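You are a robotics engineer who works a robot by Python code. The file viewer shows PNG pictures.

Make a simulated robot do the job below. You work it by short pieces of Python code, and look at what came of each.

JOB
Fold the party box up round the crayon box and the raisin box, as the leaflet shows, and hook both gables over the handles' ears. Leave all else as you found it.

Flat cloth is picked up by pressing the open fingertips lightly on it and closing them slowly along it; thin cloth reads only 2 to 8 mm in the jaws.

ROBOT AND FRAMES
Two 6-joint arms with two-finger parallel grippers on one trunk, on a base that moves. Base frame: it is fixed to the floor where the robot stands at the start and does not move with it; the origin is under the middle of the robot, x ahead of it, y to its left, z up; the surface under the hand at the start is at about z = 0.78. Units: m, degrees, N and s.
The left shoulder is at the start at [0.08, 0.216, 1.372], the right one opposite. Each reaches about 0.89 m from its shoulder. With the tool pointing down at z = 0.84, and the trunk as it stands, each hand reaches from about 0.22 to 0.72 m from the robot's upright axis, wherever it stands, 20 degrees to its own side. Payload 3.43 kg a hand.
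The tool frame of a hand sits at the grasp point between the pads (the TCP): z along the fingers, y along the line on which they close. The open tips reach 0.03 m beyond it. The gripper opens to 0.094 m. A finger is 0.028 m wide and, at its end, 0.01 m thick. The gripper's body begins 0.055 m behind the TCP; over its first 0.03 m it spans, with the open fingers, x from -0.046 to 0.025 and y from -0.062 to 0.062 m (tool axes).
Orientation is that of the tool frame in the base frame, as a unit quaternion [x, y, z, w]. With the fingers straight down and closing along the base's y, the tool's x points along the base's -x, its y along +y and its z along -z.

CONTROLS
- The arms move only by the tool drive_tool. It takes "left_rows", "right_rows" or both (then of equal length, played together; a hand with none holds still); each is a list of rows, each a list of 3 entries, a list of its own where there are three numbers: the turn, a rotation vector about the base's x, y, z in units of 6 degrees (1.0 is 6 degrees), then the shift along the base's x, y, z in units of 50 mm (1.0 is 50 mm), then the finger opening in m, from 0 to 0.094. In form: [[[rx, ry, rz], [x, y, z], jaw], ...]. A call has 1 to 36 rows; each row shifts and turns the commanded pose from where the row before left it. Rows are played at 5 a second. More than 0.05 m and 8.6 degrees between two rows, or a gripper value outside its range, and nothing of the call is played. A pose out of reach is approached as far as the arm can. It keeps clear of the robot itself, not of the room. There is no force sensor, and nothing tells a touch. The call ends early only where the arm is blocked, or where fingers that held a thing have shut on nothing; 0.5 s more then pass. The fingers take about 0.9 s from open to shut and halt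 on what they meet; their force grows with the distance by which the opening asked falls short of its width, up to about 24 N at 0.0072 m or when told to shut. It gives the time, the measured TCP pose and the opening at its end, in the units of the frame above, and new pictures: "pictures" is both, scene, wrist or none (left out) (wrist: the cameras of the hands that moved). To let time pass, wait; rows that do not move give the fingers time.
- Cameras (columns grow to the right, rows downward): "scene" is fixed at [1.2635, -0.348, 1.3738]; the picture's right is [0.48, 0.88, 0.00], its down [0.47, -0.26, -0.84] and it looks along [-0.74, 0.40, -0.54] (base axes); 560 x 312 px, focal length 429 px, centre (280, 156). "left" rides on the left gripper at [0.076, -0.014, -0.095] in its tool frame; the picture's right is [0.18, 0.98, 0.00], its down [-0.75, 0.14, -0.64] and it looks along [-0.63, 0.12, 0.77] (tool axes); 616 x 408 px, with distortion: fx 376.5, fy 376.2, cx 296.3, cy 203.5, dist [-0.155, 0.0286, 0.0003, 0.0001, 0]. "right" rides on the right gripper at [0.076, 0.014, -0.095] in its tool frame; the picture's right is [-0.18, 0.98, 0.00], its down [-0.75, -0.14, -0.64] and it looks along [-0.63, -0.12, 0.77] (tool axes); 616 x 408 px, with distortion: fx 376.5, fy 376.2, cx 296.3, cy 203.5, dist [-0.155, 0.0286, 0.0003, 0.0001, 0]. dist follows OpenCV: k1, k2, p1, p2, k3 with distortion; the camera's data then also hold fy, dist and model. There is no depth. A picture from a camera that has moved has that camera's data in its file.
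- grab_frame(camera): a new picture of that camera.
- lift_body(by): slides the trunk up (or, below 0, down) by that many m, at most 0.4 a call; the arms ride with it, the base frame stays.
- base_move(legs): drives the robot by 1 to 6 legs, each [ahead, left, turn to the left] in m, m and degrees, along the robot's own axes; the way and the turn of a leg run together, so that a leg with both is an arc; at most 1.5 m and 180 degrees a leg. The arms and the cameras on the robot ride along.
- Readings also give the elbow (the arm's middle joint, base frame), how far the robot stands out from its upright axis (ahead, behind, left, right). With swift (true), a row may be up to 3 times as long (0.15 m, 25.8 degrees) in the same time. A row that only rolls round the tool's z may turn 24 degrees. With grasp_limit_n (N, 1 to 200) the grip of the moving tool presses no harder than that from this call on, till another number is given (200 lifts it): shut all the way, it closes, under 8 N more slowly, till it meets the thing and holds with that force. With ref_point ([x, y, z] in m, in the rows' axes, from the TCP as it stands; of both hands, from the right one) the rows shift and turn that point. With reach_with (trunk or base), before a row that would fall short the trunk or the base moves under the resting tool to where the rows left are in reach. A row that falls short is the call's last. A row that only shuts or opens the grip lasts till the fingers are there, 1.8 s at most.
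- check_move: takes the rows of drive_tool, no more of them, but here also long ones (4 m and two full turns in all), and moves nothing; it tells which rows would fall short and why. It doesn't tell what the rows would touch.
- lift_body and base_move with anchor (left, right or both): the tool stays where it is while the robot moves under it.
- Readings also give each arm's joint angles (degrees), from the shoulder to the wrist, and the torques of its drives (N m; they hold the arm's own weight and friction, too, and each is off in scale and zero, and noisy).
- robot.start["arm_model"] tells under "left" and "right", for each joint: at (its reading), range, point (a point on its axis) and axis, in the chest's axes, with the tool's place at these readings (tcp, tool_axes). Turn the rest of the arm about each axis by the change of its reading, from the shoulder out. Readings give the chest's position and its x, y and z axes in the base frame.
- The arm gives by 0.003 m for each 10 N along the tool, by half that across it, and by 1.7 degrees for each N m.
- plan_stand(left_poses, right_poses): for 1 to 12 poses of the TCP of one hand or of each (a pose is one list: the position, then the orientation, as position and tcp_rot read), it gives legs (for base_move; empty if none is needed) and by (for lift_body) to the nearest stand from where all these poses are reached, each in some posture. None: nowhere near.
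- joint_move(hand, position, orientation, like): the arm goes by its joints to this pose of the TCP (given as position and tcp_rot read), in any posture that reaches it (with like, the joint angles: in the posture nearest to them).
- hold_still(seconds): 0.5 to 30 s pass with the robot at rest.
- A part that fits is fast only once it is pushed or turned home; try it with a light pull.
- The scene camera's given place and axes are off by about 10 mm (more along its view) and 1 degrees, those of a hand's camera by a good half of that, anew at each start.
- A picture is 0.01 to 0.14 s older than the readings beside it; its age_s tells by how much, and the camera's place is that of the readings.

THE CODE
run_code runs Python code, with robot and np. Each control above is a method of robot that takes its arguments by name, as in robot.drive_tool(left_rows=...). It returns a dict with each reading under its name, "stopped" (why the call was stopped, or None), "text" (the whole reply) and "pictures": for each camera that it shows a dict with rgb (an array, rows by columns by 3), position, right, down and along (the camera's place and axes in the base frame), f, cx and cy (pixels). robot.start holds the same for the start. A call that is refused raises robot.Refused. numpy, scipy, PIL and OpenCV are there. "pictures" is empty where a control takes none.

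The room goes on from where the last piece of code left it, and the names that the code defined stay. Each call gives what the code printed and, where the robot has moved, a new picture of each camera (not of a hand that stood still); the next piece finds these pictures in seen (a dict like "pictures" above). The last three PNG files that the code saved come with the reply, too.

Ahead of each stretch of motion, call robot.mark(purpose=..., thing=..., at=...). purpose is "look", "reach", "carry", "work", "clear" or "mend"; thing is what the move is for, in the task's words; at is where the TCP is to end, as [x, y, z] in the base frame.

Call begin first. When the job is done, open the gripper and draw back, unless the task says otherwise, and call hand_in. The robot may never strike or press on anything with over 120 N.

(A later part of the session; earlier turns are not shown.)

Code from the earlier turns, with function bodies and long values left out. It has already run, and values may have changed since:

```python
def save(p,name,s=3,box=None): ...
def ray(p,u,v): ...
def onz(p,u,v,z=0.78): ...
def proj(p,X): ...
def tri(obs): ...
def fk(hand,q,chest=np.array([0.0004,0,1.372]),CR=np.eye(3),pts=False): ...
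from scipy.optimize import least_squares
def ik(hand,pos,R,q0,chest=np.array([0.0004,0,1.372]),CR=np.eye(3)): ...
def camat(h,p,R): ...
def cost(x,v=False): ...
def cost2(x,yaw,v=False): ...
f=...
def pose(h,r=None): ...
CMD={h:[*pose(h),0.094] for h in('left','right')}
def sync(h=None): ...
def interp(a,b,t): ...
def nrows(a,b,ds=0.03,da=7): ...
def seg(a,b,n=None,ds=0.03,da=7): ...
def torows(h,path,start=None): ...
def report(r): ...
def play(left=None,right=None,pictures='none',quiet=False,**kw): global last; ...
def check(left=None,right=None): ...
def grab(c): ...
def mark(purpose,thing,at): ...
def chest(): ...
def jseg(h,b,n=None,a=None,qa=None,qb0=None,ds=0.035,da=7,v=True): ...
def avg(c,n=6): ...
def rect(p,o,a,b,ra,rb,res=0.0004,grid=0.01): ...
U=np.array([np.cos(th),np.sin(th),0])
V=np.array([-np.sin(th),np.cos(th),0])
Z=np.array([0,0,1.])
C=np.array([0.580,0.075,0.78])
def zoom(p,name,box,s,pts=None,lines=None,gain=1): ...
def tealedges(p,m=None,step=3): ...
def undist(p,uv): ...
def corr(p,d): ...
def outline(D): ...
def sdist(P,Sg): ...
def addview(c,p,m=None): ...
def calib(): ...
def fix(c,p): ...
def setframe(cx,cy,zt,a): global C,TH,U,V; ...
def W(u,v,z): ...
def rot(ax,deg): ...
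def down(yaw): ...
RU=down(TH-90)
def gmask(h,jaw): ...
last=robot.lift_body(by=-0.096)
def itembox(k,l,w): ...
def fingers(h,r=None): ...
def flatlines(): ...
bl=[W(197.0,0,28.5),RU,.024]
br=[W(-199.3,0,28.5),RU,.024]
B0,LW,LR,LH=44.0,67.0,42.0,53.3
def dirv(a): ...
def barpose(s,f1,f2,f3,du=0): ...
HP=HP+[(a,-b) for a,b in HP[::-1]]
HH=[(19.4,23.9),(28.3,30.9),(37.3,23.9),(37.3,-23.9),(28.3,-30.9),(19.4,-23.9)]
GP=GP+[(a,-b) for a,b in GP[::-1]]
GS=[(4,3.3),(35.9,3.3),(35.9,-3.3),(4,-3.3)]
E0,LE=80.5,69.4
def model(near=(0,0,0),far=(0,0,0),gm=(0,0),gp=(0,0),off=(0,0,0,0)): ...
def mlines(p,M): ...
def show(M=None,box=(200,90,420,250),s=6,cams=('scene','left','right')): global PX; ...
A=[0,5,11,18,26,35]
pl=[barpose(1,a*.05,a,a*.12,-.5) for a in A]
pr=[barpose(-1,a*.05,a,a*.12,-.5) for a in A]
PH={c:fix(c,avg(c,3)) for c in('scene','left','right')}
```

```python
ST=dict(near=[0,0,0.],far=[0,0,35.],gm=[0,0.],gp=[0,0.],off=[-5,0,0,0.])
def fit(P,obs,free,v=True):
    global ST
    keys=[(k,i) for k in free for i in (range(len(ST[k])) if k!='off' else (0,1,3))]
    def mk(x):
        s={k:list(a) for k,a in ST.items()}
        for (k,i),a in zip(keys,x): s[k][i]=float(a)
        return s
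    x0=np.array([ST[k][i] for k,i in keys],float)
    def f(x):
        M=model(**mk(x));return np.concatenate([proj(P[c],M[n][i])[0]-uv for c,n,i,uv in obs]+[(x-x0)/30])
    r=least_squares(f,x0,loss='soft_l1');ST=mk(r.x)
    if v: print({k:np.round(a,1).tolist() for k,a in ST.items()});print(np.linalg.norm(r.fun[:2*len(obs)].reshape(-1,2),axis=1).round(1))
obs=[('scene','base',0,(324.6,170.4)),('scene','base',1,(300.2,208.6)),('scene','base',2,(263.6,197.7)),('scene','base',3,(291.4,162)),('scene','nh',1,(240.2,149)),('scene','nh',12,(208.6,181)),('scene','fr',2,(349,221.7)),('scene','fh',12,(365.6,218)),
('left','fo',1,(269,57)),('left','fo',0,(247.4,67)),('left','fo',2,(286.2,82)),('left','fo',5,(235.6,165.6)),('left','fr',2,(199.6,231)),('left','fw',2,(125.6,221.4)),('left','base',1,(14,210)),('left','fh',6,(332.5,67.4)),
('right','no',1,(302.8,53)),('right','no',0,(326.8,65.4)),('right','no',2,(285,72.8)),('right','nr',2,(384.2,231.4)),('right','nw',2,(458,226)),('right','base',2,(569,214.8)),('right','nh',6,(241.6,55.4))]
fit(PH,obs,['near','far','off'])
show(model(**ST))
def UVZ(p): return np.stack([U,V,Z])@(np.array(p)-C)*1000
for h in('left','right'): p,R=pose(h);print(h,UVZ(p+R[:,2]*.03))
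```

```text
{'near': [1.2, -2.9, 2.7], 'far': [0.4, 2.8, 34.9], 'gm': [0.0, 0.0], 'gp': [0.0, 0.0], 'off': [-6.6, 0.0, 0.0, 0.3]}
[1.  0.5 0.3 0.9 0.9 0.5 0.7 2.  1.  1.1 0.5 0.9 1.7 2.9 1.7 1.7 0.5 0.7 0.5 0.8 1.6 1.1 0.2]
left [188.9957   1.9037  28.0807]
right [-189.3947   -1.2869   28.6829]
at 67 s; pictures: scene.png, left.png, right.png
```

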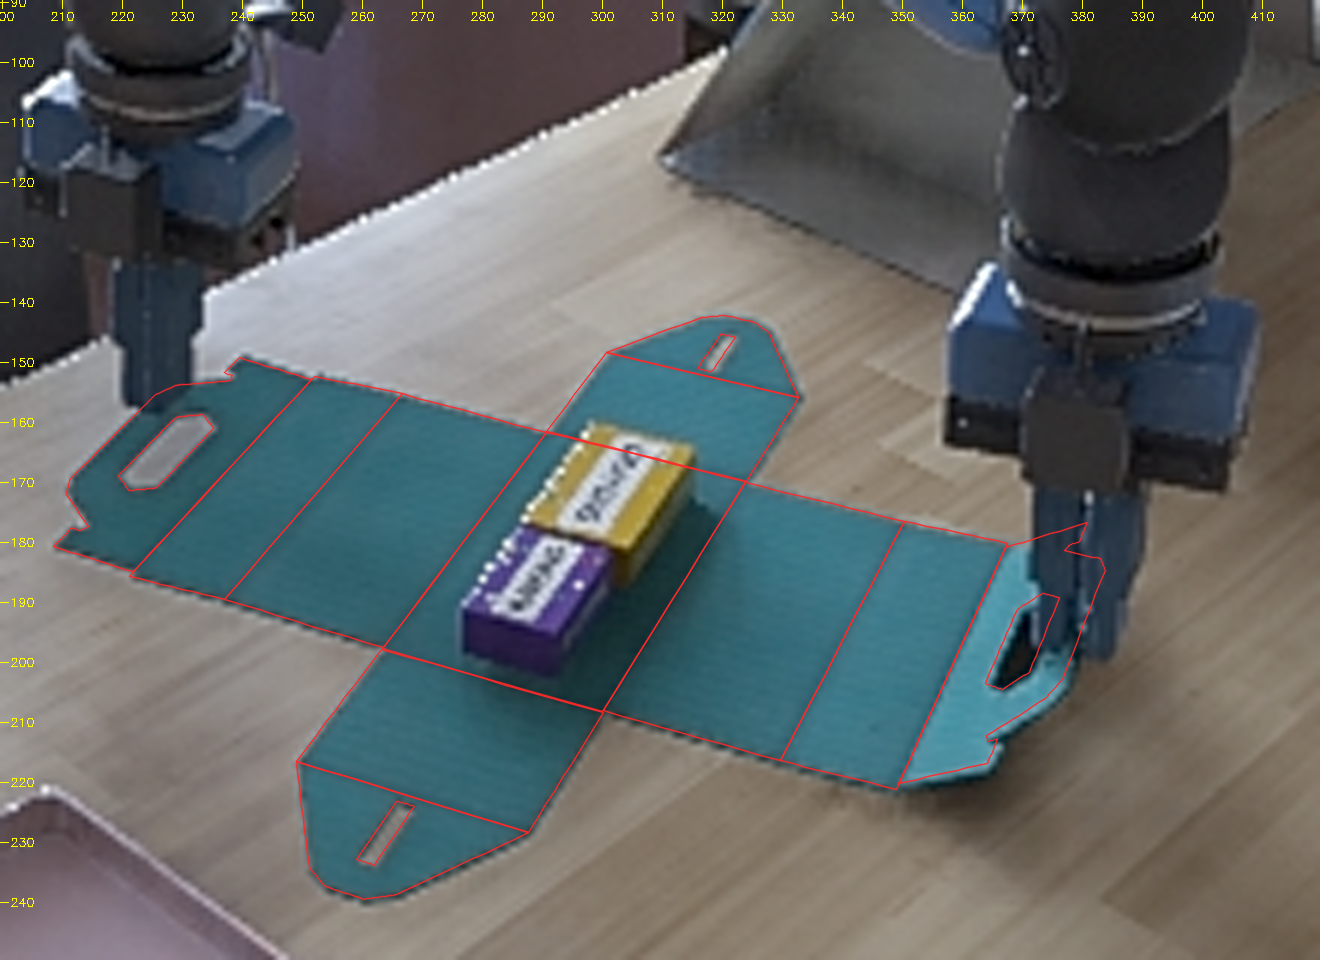

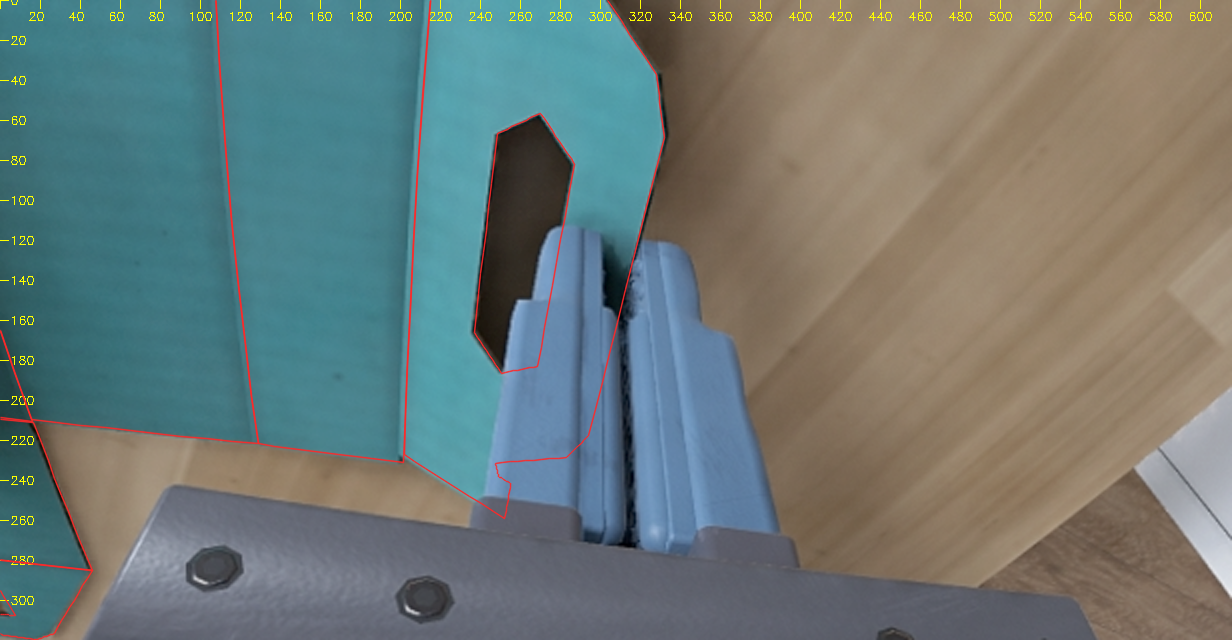

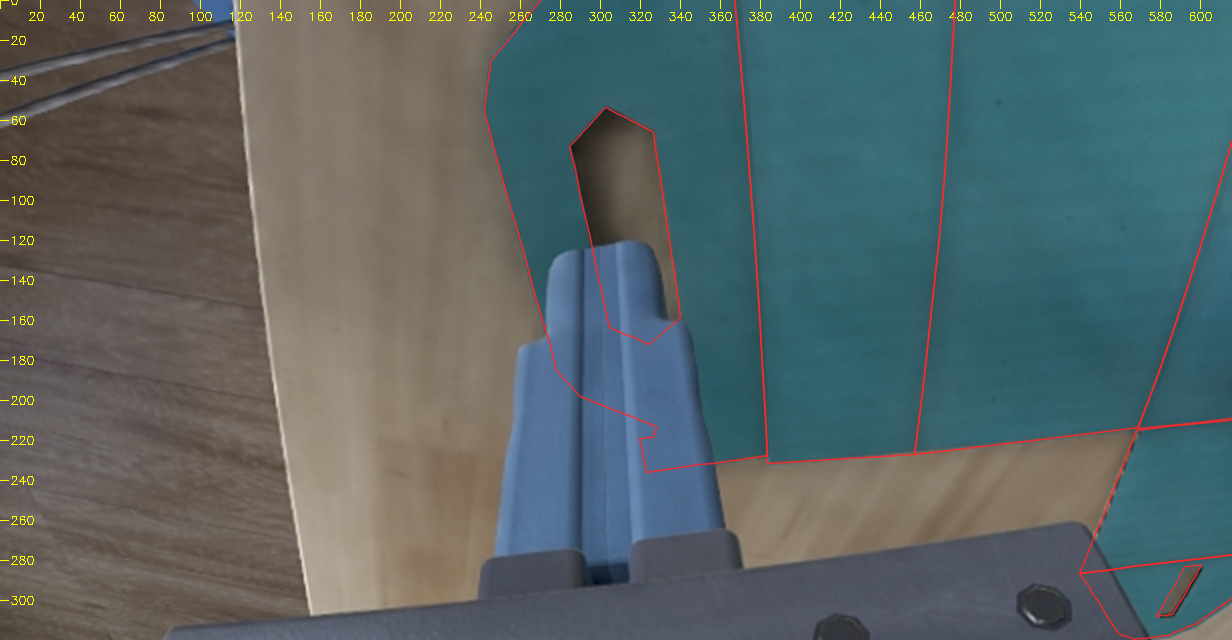

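```python
pR=PX['right']
for uv in((302.8,53),(326.8,65.4),(285,72.8),(241.6,55.4)): print(UVZ(onz(pR,*uv,C[2]+.0015)))
a=[W(-205,0,45),RU,.024];br=[W(-205,0,28),RU,.024]
mark('mend','party box near handle',br[0])
pr=seg(CMD['right'],a,3)
for p in pr:p[2]=.024
play(right=pr+seg(a,br,3))
show(model(**ST),cams=('left','right'))
```

```text
[-187.719    30.1687    1.5   ]
[-178.7074   23.3178    1.5   ]
[-196.7372   22.8583    1.5   ]
[-213.2014   33.5492    1.5   ]
t 68.9 stopped None
left [0.7282 0.187  0.8398] err mm [-0.2 -1.4  2. ] deg 0.1 jaw 0.0059 [-2.2, 25.8, 0.0, 62.5, -2.8, -85.0, -49.5] [-0.49, 16.08, -0.1, 6.91, -0.24, 0.05, 0.06]
right [ 0.419  -0.0549  0.811 ] err mm [-1.6 -0.9  3.2] deg 0.2 jaw 0.0242 [-40.5, -12.6, 0.0, 105.0, 0.0, -92.4, 92.5] [-0.56, 4.73, 1.14, 4.94, -0.05, 0.12, 0.06]
at 70 s; pictures: scene, right, left.png, right.png
```

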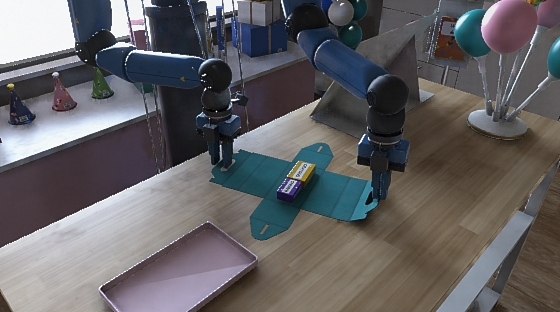

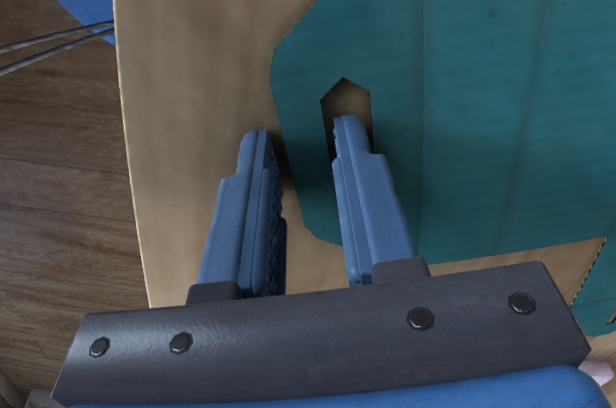

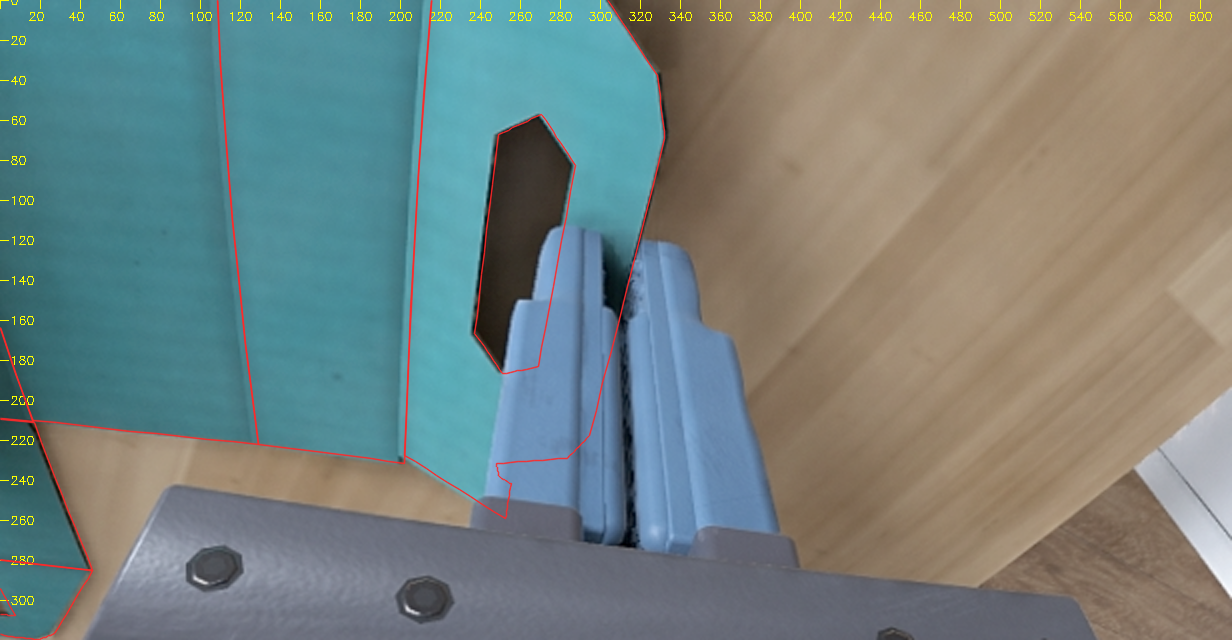

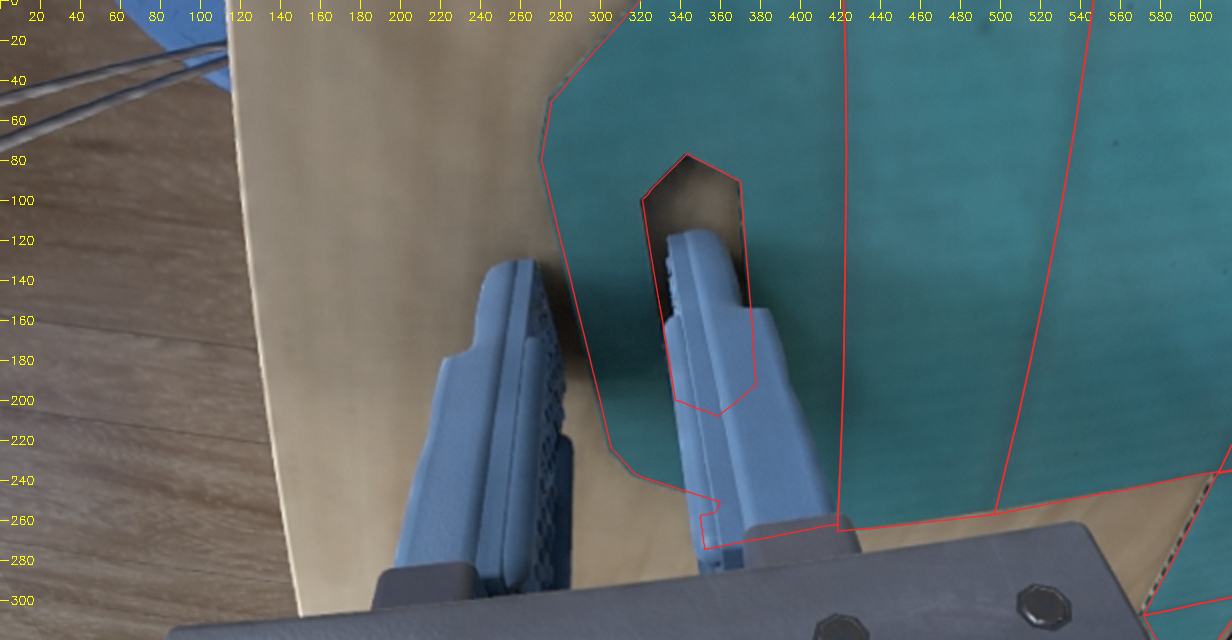

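```python
play(right=[[W(-203.6,0,28.7),RU,0]],grasp_limit_n=8)
def tp(u,z,R,loc,jaw,v=0): return [W(u,v,z)-R@(np.array(loc)/1000),R,jaw]
loc=(0,2,27);E=UVZ(CMD['left'][0]+CMD['left'][1]@(np.array(loc)/1000));print(E)
piv=np.array([104.4,0]);d=E[[0,2]]-piv;r0=np.linalg.norm(d);a0=np.degrees(np.arctan2(d[1],d[0]));print(r0,a0)
pl=[]
for t in np.linspace(0,1,8)[1:]:
    q=piv+(r0-2*min(1,2*t))*dirv(a0+(55-a0)*t);pl.append(tp(*q,rot(V,-4.2+19*t)@RU,loc,0,v=E[1]))
print(check(pl))
mark('work','party box far long side',pl[-1][0])
play(left=pl,grasp_limit_n=5)
ST['far']=[2,30,72];show(model(**ST))
```

```text
t 73.4 stopped None
left [0.7286 0.1872 0.84  ] err mm [ 0.2 -1.2  2.2] deg 0.4 jaw 0.0058 [-2.2, 25.8, 0.0, 62.5, -2.8, -85.0, -49.5] [-0.6, 14.78, -0.12, 6.75, -0.01, -0.2, 0.03]
right [ 0.4203 -0.0526  0.8104] err mm [-1.4  0.6  1.9] deg 0.2 jaw 0.016 [-40.5, -12.3, 0.0, 104.8, 0.0, -92.5, 92.5] [-0.13, 3.98, 1.25, 5.24, 0.02, 0.28, 0.02]
[190.7704   1.9048  31.2193]
91.83948569983842 19.87280230976072
every row is in reach
t 75.2 stopped None
left [0.7075 0.1712 0.8826] err mm [-0.5 -1.3  2.6] deg 0.4 jaw 0.002 [0.6, 31.5, 0.0, 59.7, 9.0, -102.9, -51.3] [-0.33, 15.55, -0.67, 6.61, 0.18, -0.81, 0.1]
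right [ 0.4203 -0.0526  0.8104] err mm [-1.4  0.6  1.9] deg 0.2 jaw 0.0153 [-40.6, -12.3, 0.0, 104.9, 0.0, -92.5, 92.5] [-0.02, 4.64, 1.23, 5.04, -0.09, 0.18, 0.04]
at 75 s; pictures: scene, right, left, scene.png, left.png, right.png
```

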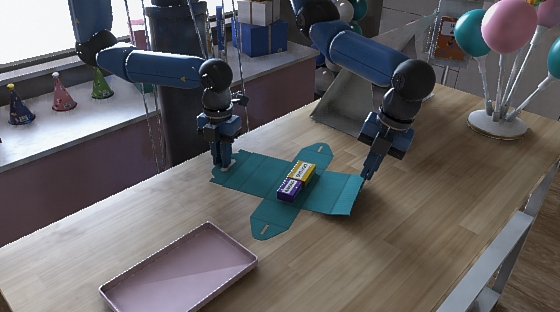

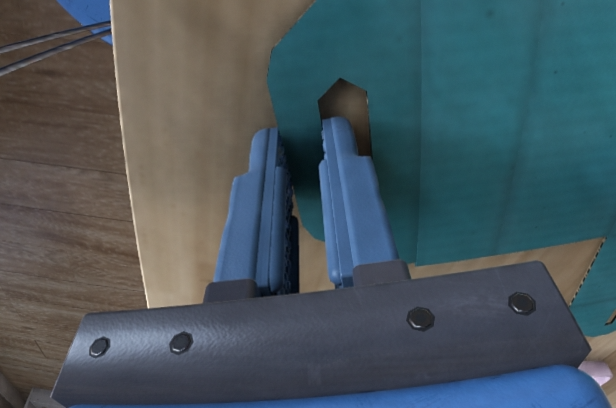

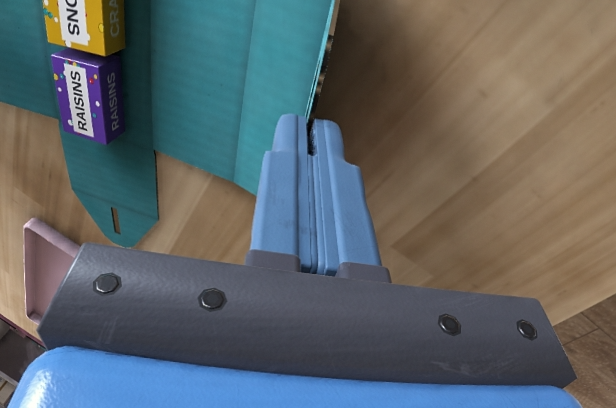

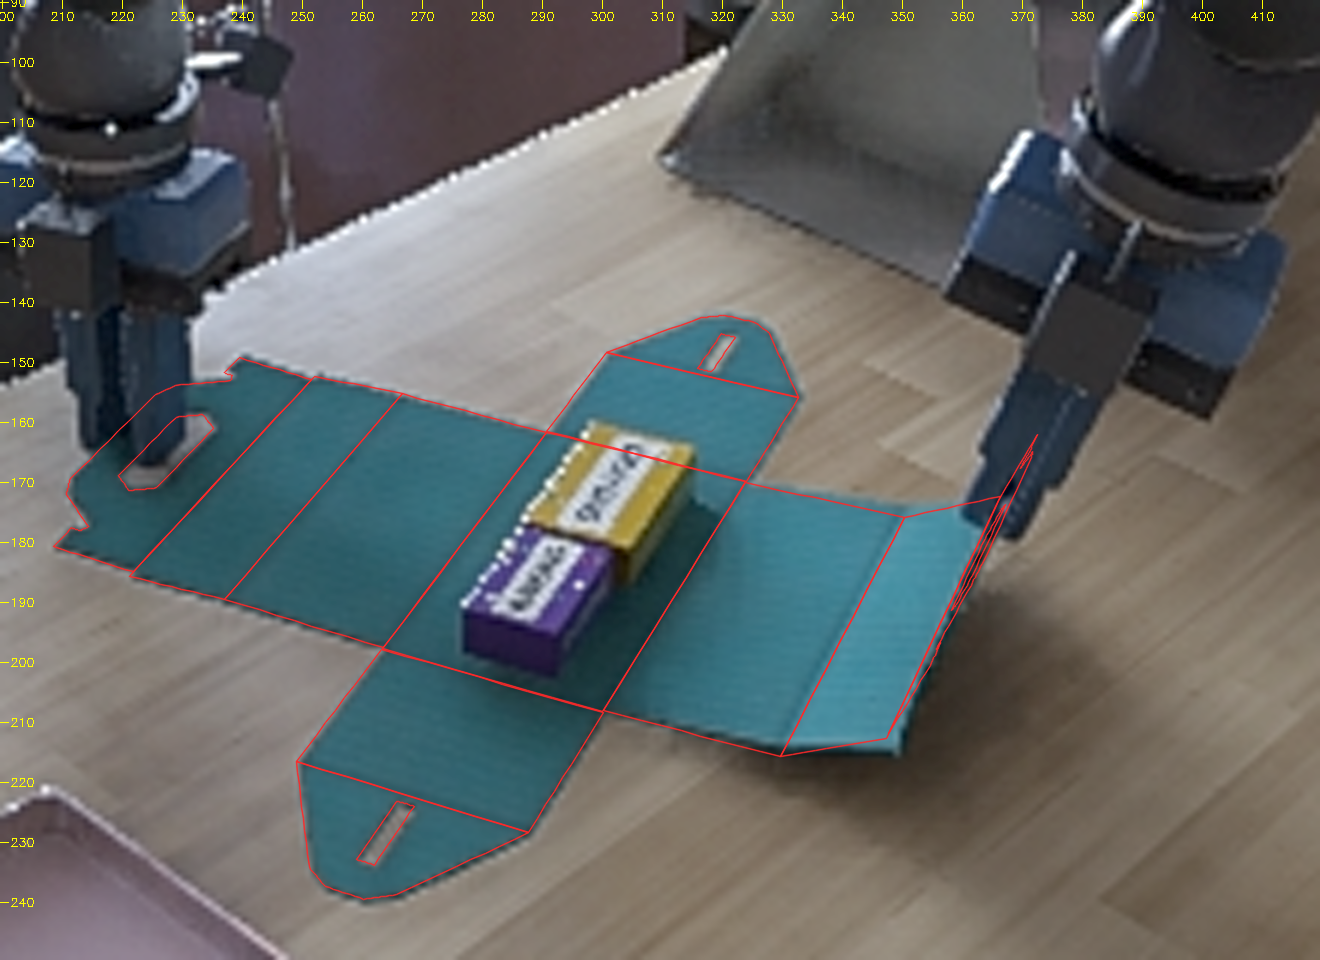

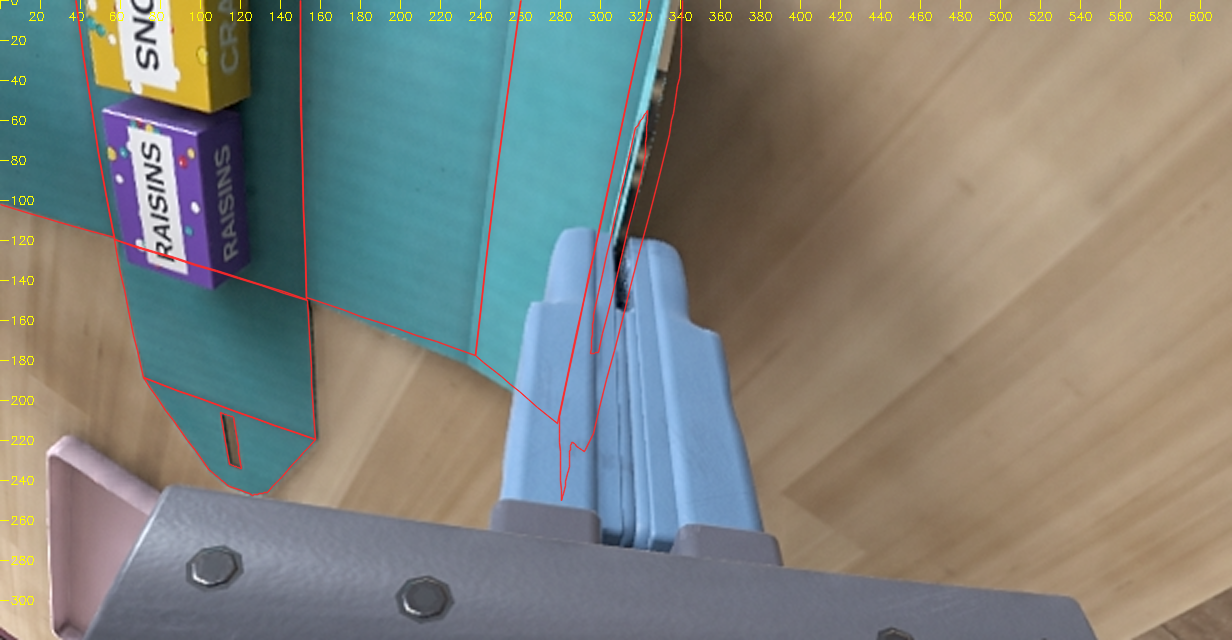

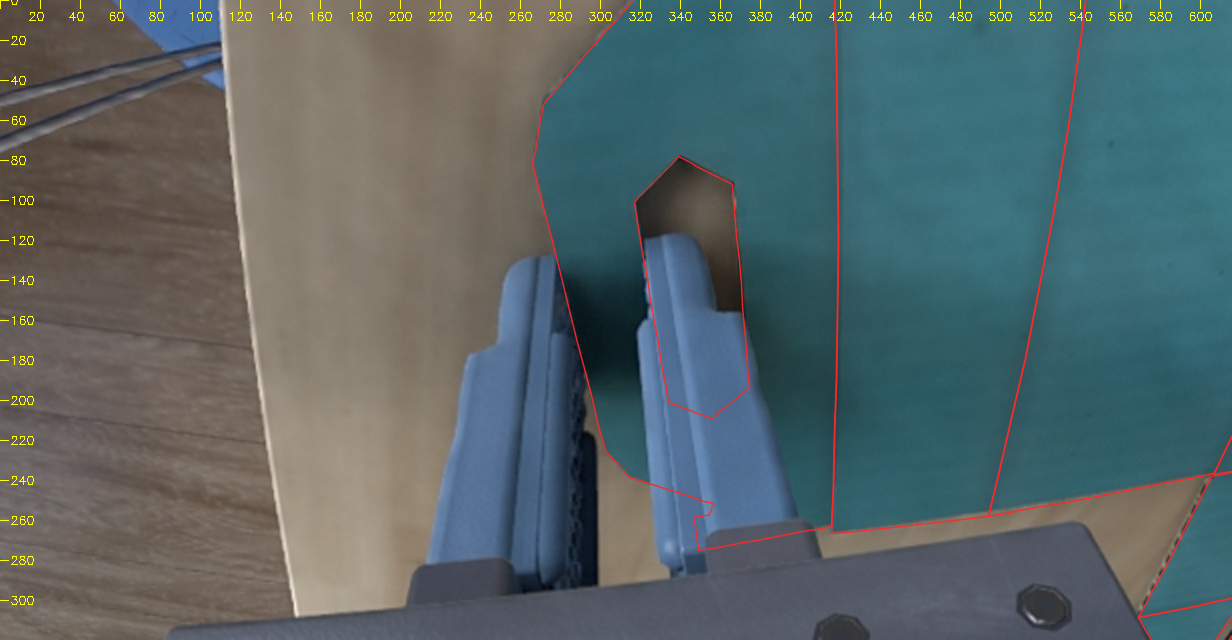

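```python
def Epos(f): return np.array([B0,0.8])+LW*dirv(f[0])+LR*dirv(f[1])+LH*dirv(f[2])
def pinch(s,f,depth,jaw=0,v=0,d=(0,0)):
    q=Epos(f);return tp(s*q[0]+ST['off'][0]+d[0],q[1]+d[1],rot(V,s*(90-f[2]))@RU,(0,0,30-depth),jaw,v=v)
CMD['left'][0]=CMD['left'][0]+[-.0002,-.0013,.0022]
p,R=pose('left');print(UVZ(p+R[:,2]*.03),Epos((8,22,75))+[-6.6,0])
F=[(9,34,75),(11,47,75),(14,60,75),(18,73,75),(23,86,75),(29,99,75),(36,112,75)]
pl=[pinch(1,f,3.5) for f in F];print([UVZ(p[0]).round(0) for p in [CMD['left']]+pl]);print(check(pl))
mark('work','party box far long side',pl[-1][0])
play(left=pl,grasp_limit_n=12)
ST['far']=list(F[-1]);show(model(**ST))
```

```text
[152.1765   1.1848  73.7686] [156.4847  77.3419]
[array([160.,   1., 102.]), array([159.,   0., 112.]), array([152.,  -0., 121.]), array([144.,   0., 130.]), array([134.,   0., 139.]), array([123.,  -0., 146.]), array([110.,  -0., 152.]), array([ 97.,   0., 156.])]
left hand would fall short: row 7 (row 7: joint 5 at its end (1 is at the shoulder); short by 0.013 m and 0.0 degrees; the last pose is in reach with the trunk moved by 0.05 m; with reach_with the robot looks for a place from which the rows are in reach)
t 77.0 stopped None
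left [0.6685 0.1386 0.9307] err mm [10.1  7.2 -5.3] deg 0.3 jaw 0.0021 [-3.0, 24.6, 0.0, 79.8, 10.7, -115.2, -45.4] [-0.64, 14.5, -0.36, 7.22, 0.32, -0.41, 0.12]
right [ 0.4202 -0.0526  0.8104] err mm [-1.5  0.6  1.9] deg 0.2 jaw 0.0153 [-40.5, -12.3, 0.0, 104.9, 0.0, -92.5, 92.6] [-0.37, 4.05, 1.25, 5.46, 0.0, 0.31, -0.04]
at 77 s; pictures: scene, left, scene.png, left.png, right.png
```

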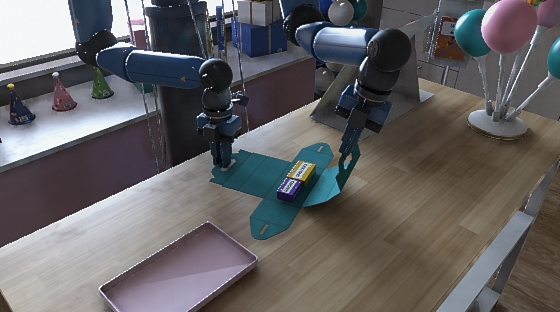

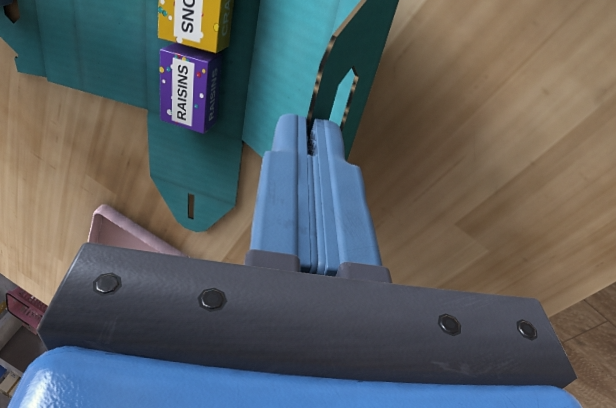

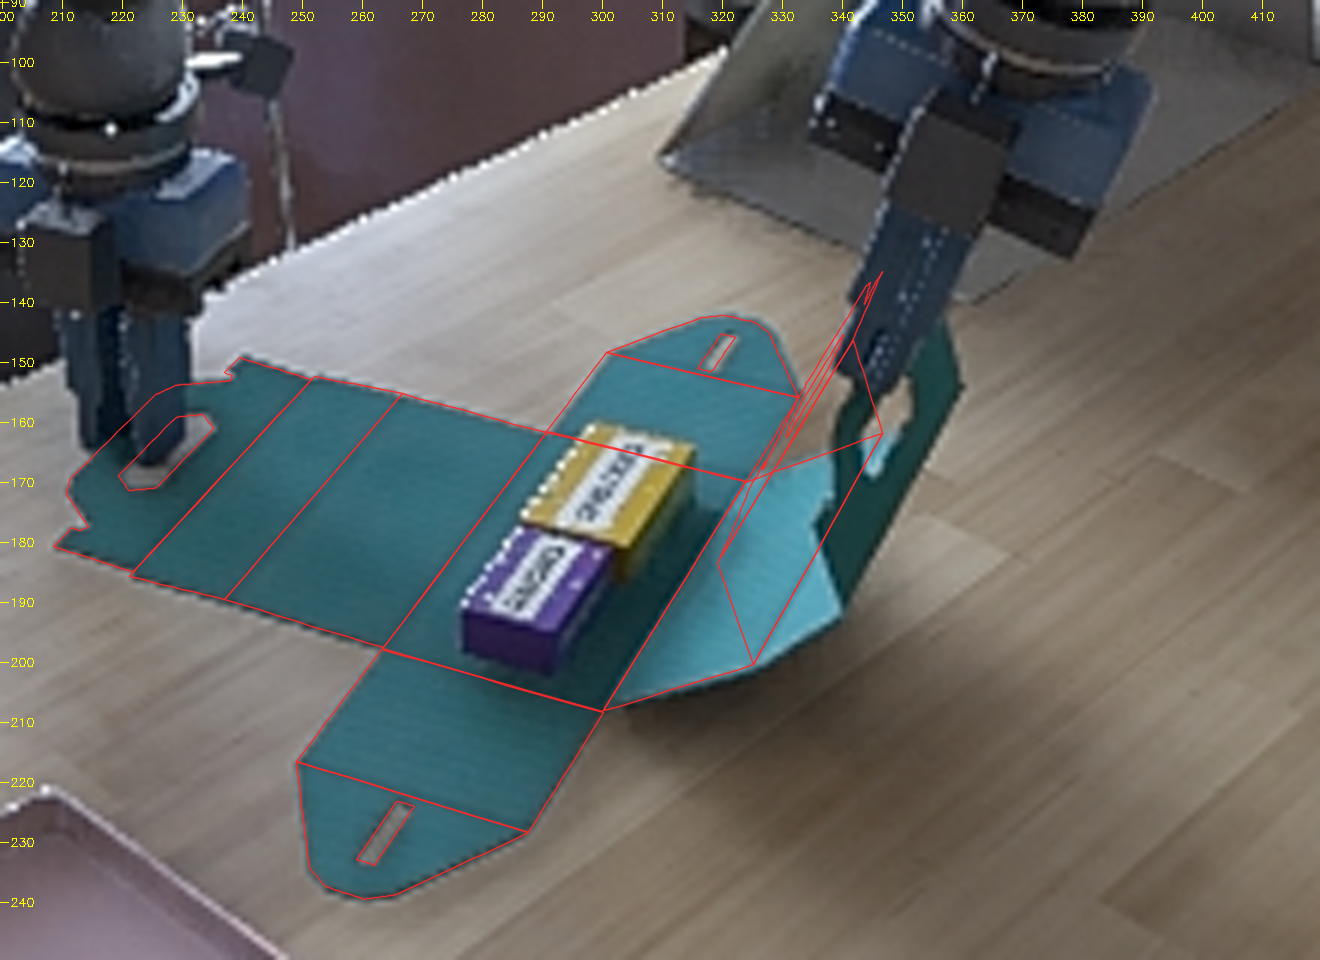

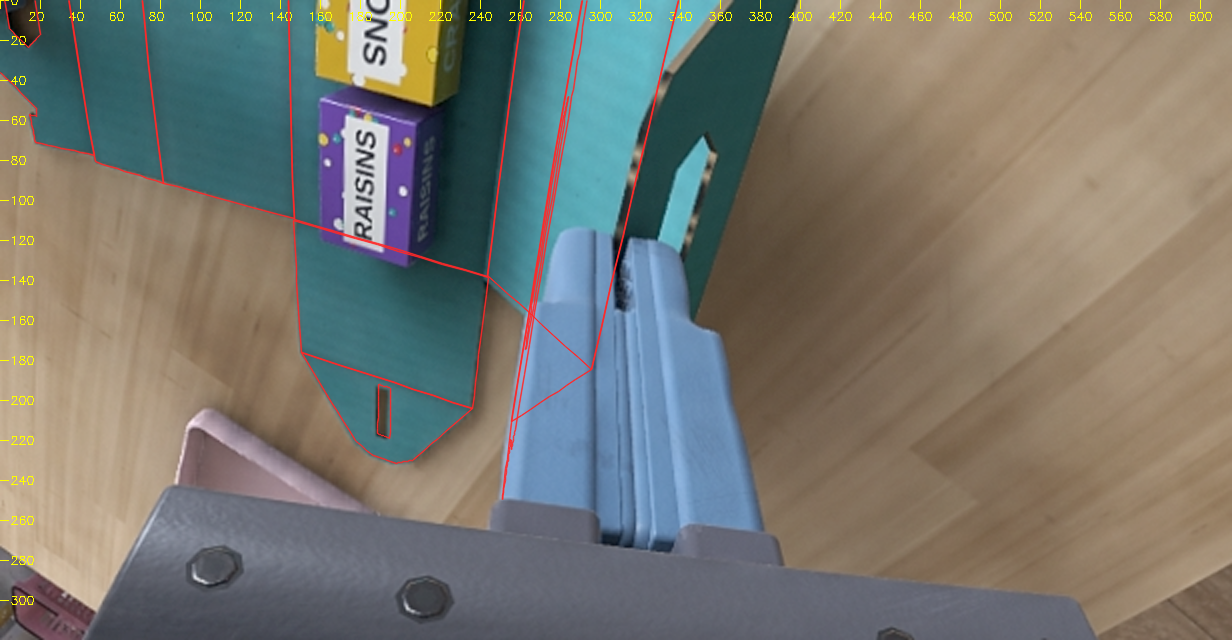

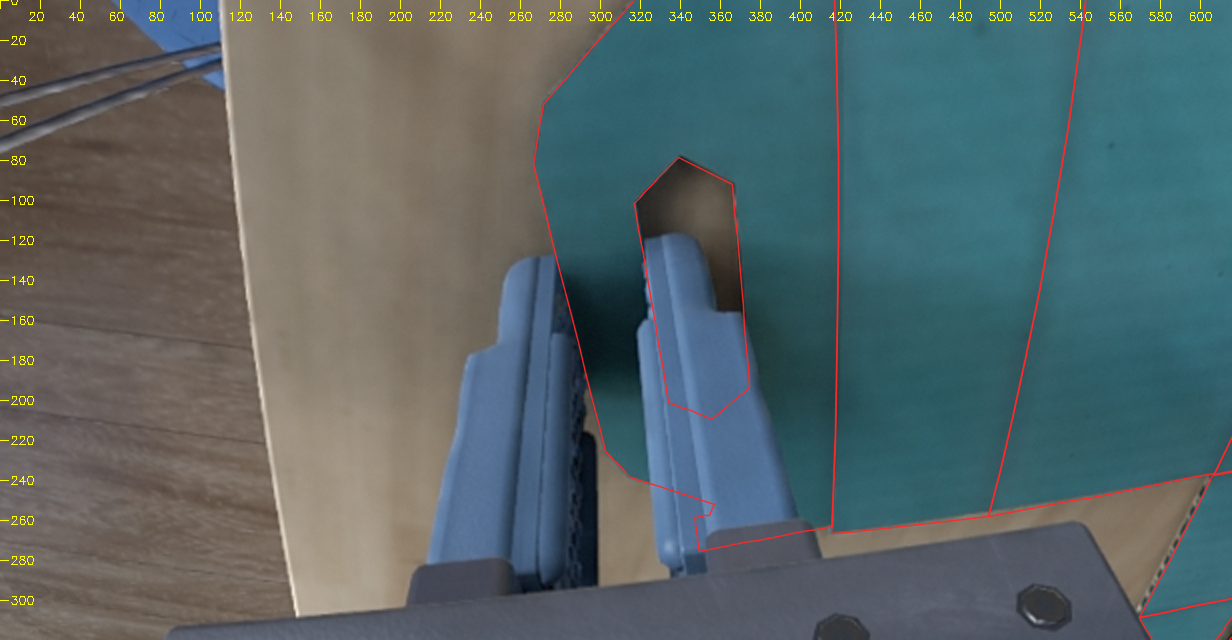

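```python
print(last['text'].split('chest axes')[1])
def go(left=None,right=None,**kw):
    if left and right:
        n=max(len(left),len(right));left=left+[left[-1]]*(n-len(left));right=right+[right[-1]]*(n-len(right))
    tx=check(left[:36] if left else None,right[:36] if right else None)
    if 'every row' not in tx or 'short' in tx: raise RuntimeError(tx)
    return play(left,right,**kw)
fit(PX,[('scene','fw',2,(325.3,200.3)),('scene','fr',2,(340,192.7)),('scene','fr',1,(360.3,154)),('scene','fh',12,(335,178)),('left','fo',1,(352.5,66)),('left','fh',6,(319,68))],['far'])
p,R=pose('left');print(UVZ(p+R[:,2]*.03),Epos(ST['far'])+[-6.6,0])
```

```text
: [[1.0, 0.0, 0.0], [0.0, 1.0, -0.0001], [0.0, 0.0001, 1.0]]
{'near': [1.2, -2.9, 2.7], 'far': [36.6, 46.6, 111.5], 'gm': [0.0, 0.0], 'gp': [0.0, 0.0], 'off': [-6.6, 0.0, 0.0, 0.3]}
[0.5 0.9 0.8 1.8 6.1 8.7]
[101.275   -0.5868 121.8949] [100.464  120.8847]
at 77 s; pictures: none, as the robot has not moved
```

```python
print(robot.check_move(left_rows=[[[0,0,0],[0,0,0],0]])['text'])
print(last['text'])
zoom(PX['left'],'a.png',(260,40,400,200),7,gain=1.5)
```

```text
every row is in reach
t: 77.0
left_position: [0.6685, 0.1386, 0.9307]
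left_tcp_rot: [0.434, 0.892, -0.116, -0.056]
left_opening: 0.0021
left_joint angles: [-3.0, 24.6, 0.0, 79.8, 10.7, -115.2, -45.4]
left_joint torques: [-0.64, 14.5, -0.36, 7.22, 0.32, -0.41, 0.12]
left_elbow: [0.392, 0.1896, 1.0872]
left hand out of reach, approached as far as the arm can: row 7 (row 7: joint 5 at its end (1 is at the shoulder); short by 0.013 m and 0.0 degrees)
right_position: [0.4202, -0.0526, 0.8104]
right_tcp_rot: [0.438, 0.899, 0.001, -0.001]
right_opening: 0.0153
right_joint angles: [-40.5, -12.3, 0.0, 104.9, 0.0, -92.5, 92.6]
right_joint torques: [-0.37, 4.05, 1.25, 5.46, 0.0, 0.31, -0.04]
right_elbow: [0.1798, -0.2604, 1.0381]
left joints allow a turn about the tool's z of: [120.0, -210.0]
trunk travel left (down, up): [-0.731, 0.109]
robot x, y, heading: [0.1276, -0.0194, 0.0]
stands out: [0.629, 0.375, 0.325, 0.325]
chest position: [0.1301, -0.0176, 1.4001]
chest axes: [[1.0, 0.0, 0.0], [0.0, 1.0, -0.0001], [0.0, 0.0001, 1.0]]
at 77 s; pictures: scene, a.png
```

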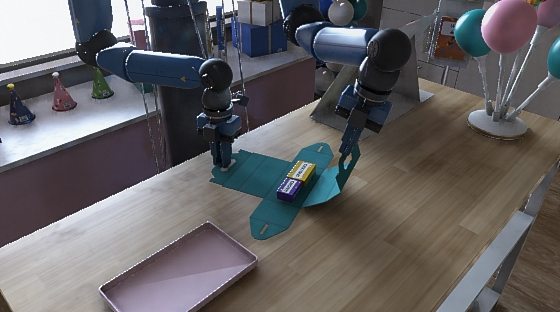

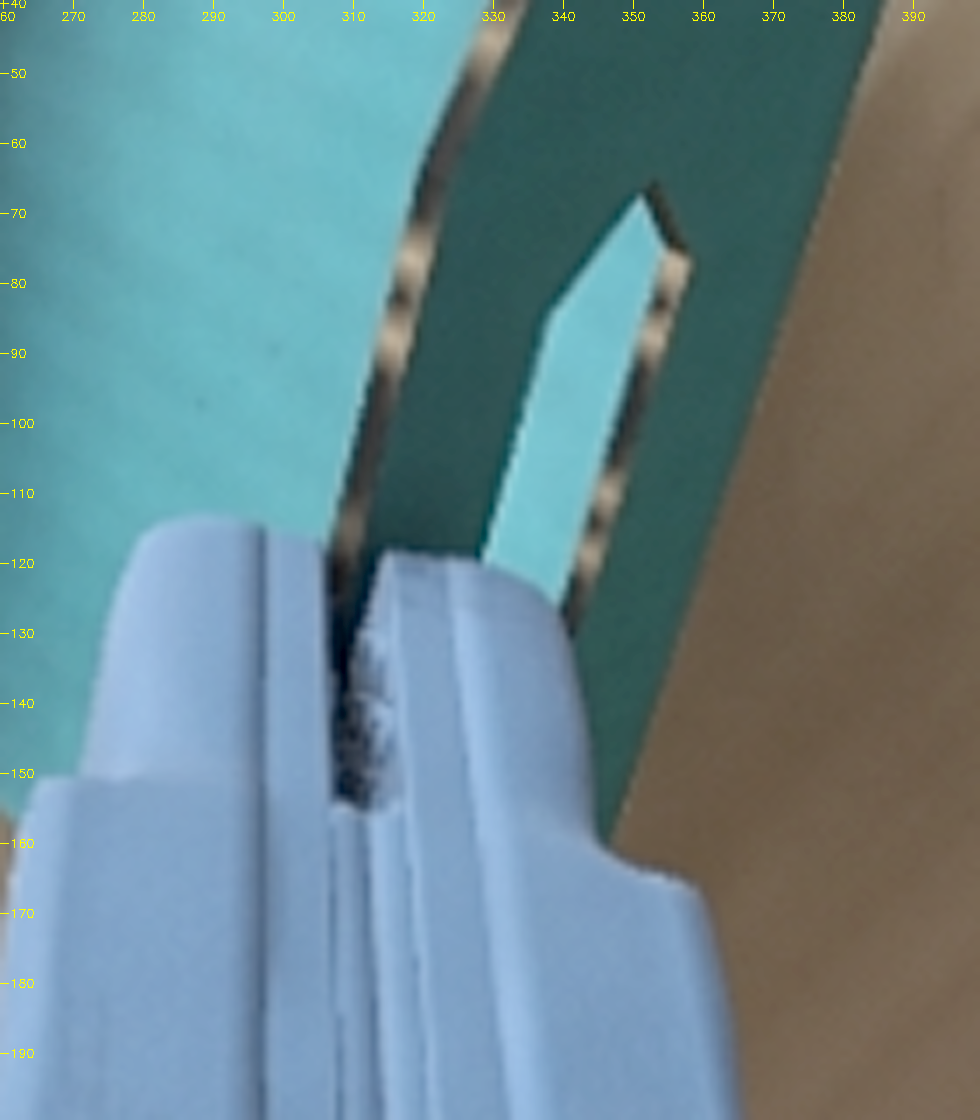

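```python
sync('left')
Rv=rot(V,-3)@RU
a=tp(70,141,Rv,(0,0,30),0);b=tp(82,122,Rv,(0,0,30),.06)
pl=seg(CMD['left'],a,4)+[[a[0],a[1],.06]]+seg([a[0],a[1],.06],b,3)
mark('work','party box far long side',b[0])
go(left=pl)
ST['far']=[45,50,100];show(model(**ST),cams=('scene','left'))
```

```text
t: 78.3
left_position: [0.6433, 0.1191, 0.9453]
left_tcp_rot: [0.439, 0.898, -0.012, -0.004]
left_opening: 0.0001
left_joint angles: [-9.6, 16.3, 0.0, 96.4, 1.2, -113.5, -42.0]
left_joint torques: [-0.32, 14.1, -0.46, 6.7, -0.1, -0.11, -0.04]
left_elbow: [0.3432, 0.1715, 1.062]
right_position: [0.4202, -0.0526, 0.8104]
right_tcp_rot: [0.44, 0.898, 0.0, 0.0]
right_opening: 0.0153
right_joint angles: [-40.6, -12.3, 0.0, 104.9, 0.0, -92.5, 92.6]
right_joint torques: [-0.28, 5.16, 1.21, 5.59, -0.12, -0.02, 0.0]
right_elbow: [0.1798, -0.2604, 1.0381]
left joints allow a turn about the tool's z of: [130.0, -210.0]
trunk travel left (down, up): [-0.732, 0.108]
robot x, y, heading: [0.1276, -0.0194, 0.0]
stands out: [0.57, 0.375, 0.325, 0.325]
chest position: [0.1303, -0.0178, 1.4001]
chest axes: [[1.0, 0.0, -0.0001], [0.0, 1.0, 0.0], [0.0001, 0.0, 1.0]]
stopped in row 4 (left hand): the held thing left the tool; the commanded pose is now the measured one
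t 78.3 stopped stopped in row 4 (left hand): the held thing left the tool; the commanded pose is now the measured one
left [0.6433 0.1191 0.9453] err mm [-2.4 -2.4 13.5] deg 4.4 jaw 0.0001 [-9.6, 16.3, 0.0, 96.4, 1.2, -113.5, -42.0] [-0.32, 14.1, -0.46, 6.7, -0.1, -0.11, -0.04]
right [ 0.4202 -0.0526  0.8104] err mm [-1.5  0.6  1.9] deg 0.1 jaw 0.0153 [-40.6, -12.3, 0.0, 104.9, 0.0, -92.5, 92.6] [-0.28, 5.16, 1.21, 5.59, -0.12, -0.02, 0.0]
Traceback (most recent call last):
  File "code34", line 7, in <module>
    go(left=pl)
    ~~^^^^^^^^^
  File "code32", line 8, in go
    return play(left,right,**kw)
  File "code6", line 36, in play
    print(r['text']);report(r);sync();raise RuntimeError('stopped')
                                      ^^^^^^^^^^^^^^^^^^^^^^^^^^^^^
RuntimeError: stopped
at 78 s; pictures: scene, left
```

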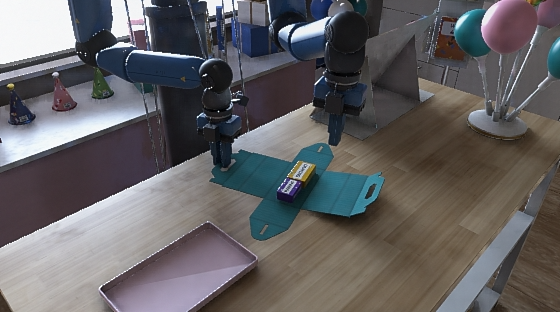

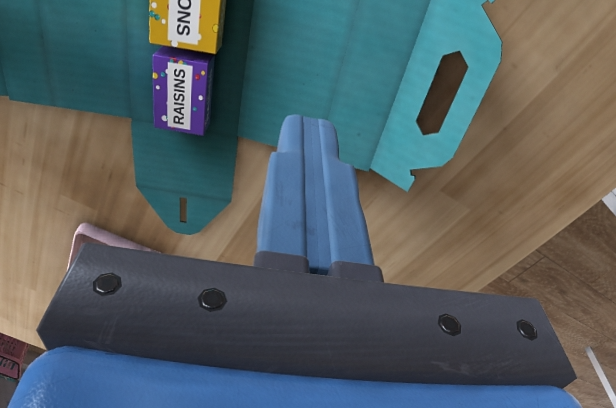

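```python
ST['far']=[8,8,38];show(None,cams=('scene','left'))
zoom(PX['left'],'left.png',(200,0,540,220),4.5,gain=1.2);zoom(PX['scene'],'scene.png',(280,150,400,230),12,gain=1.2)
```

```text
at 78 s; pictures: left.png, scene.png
```

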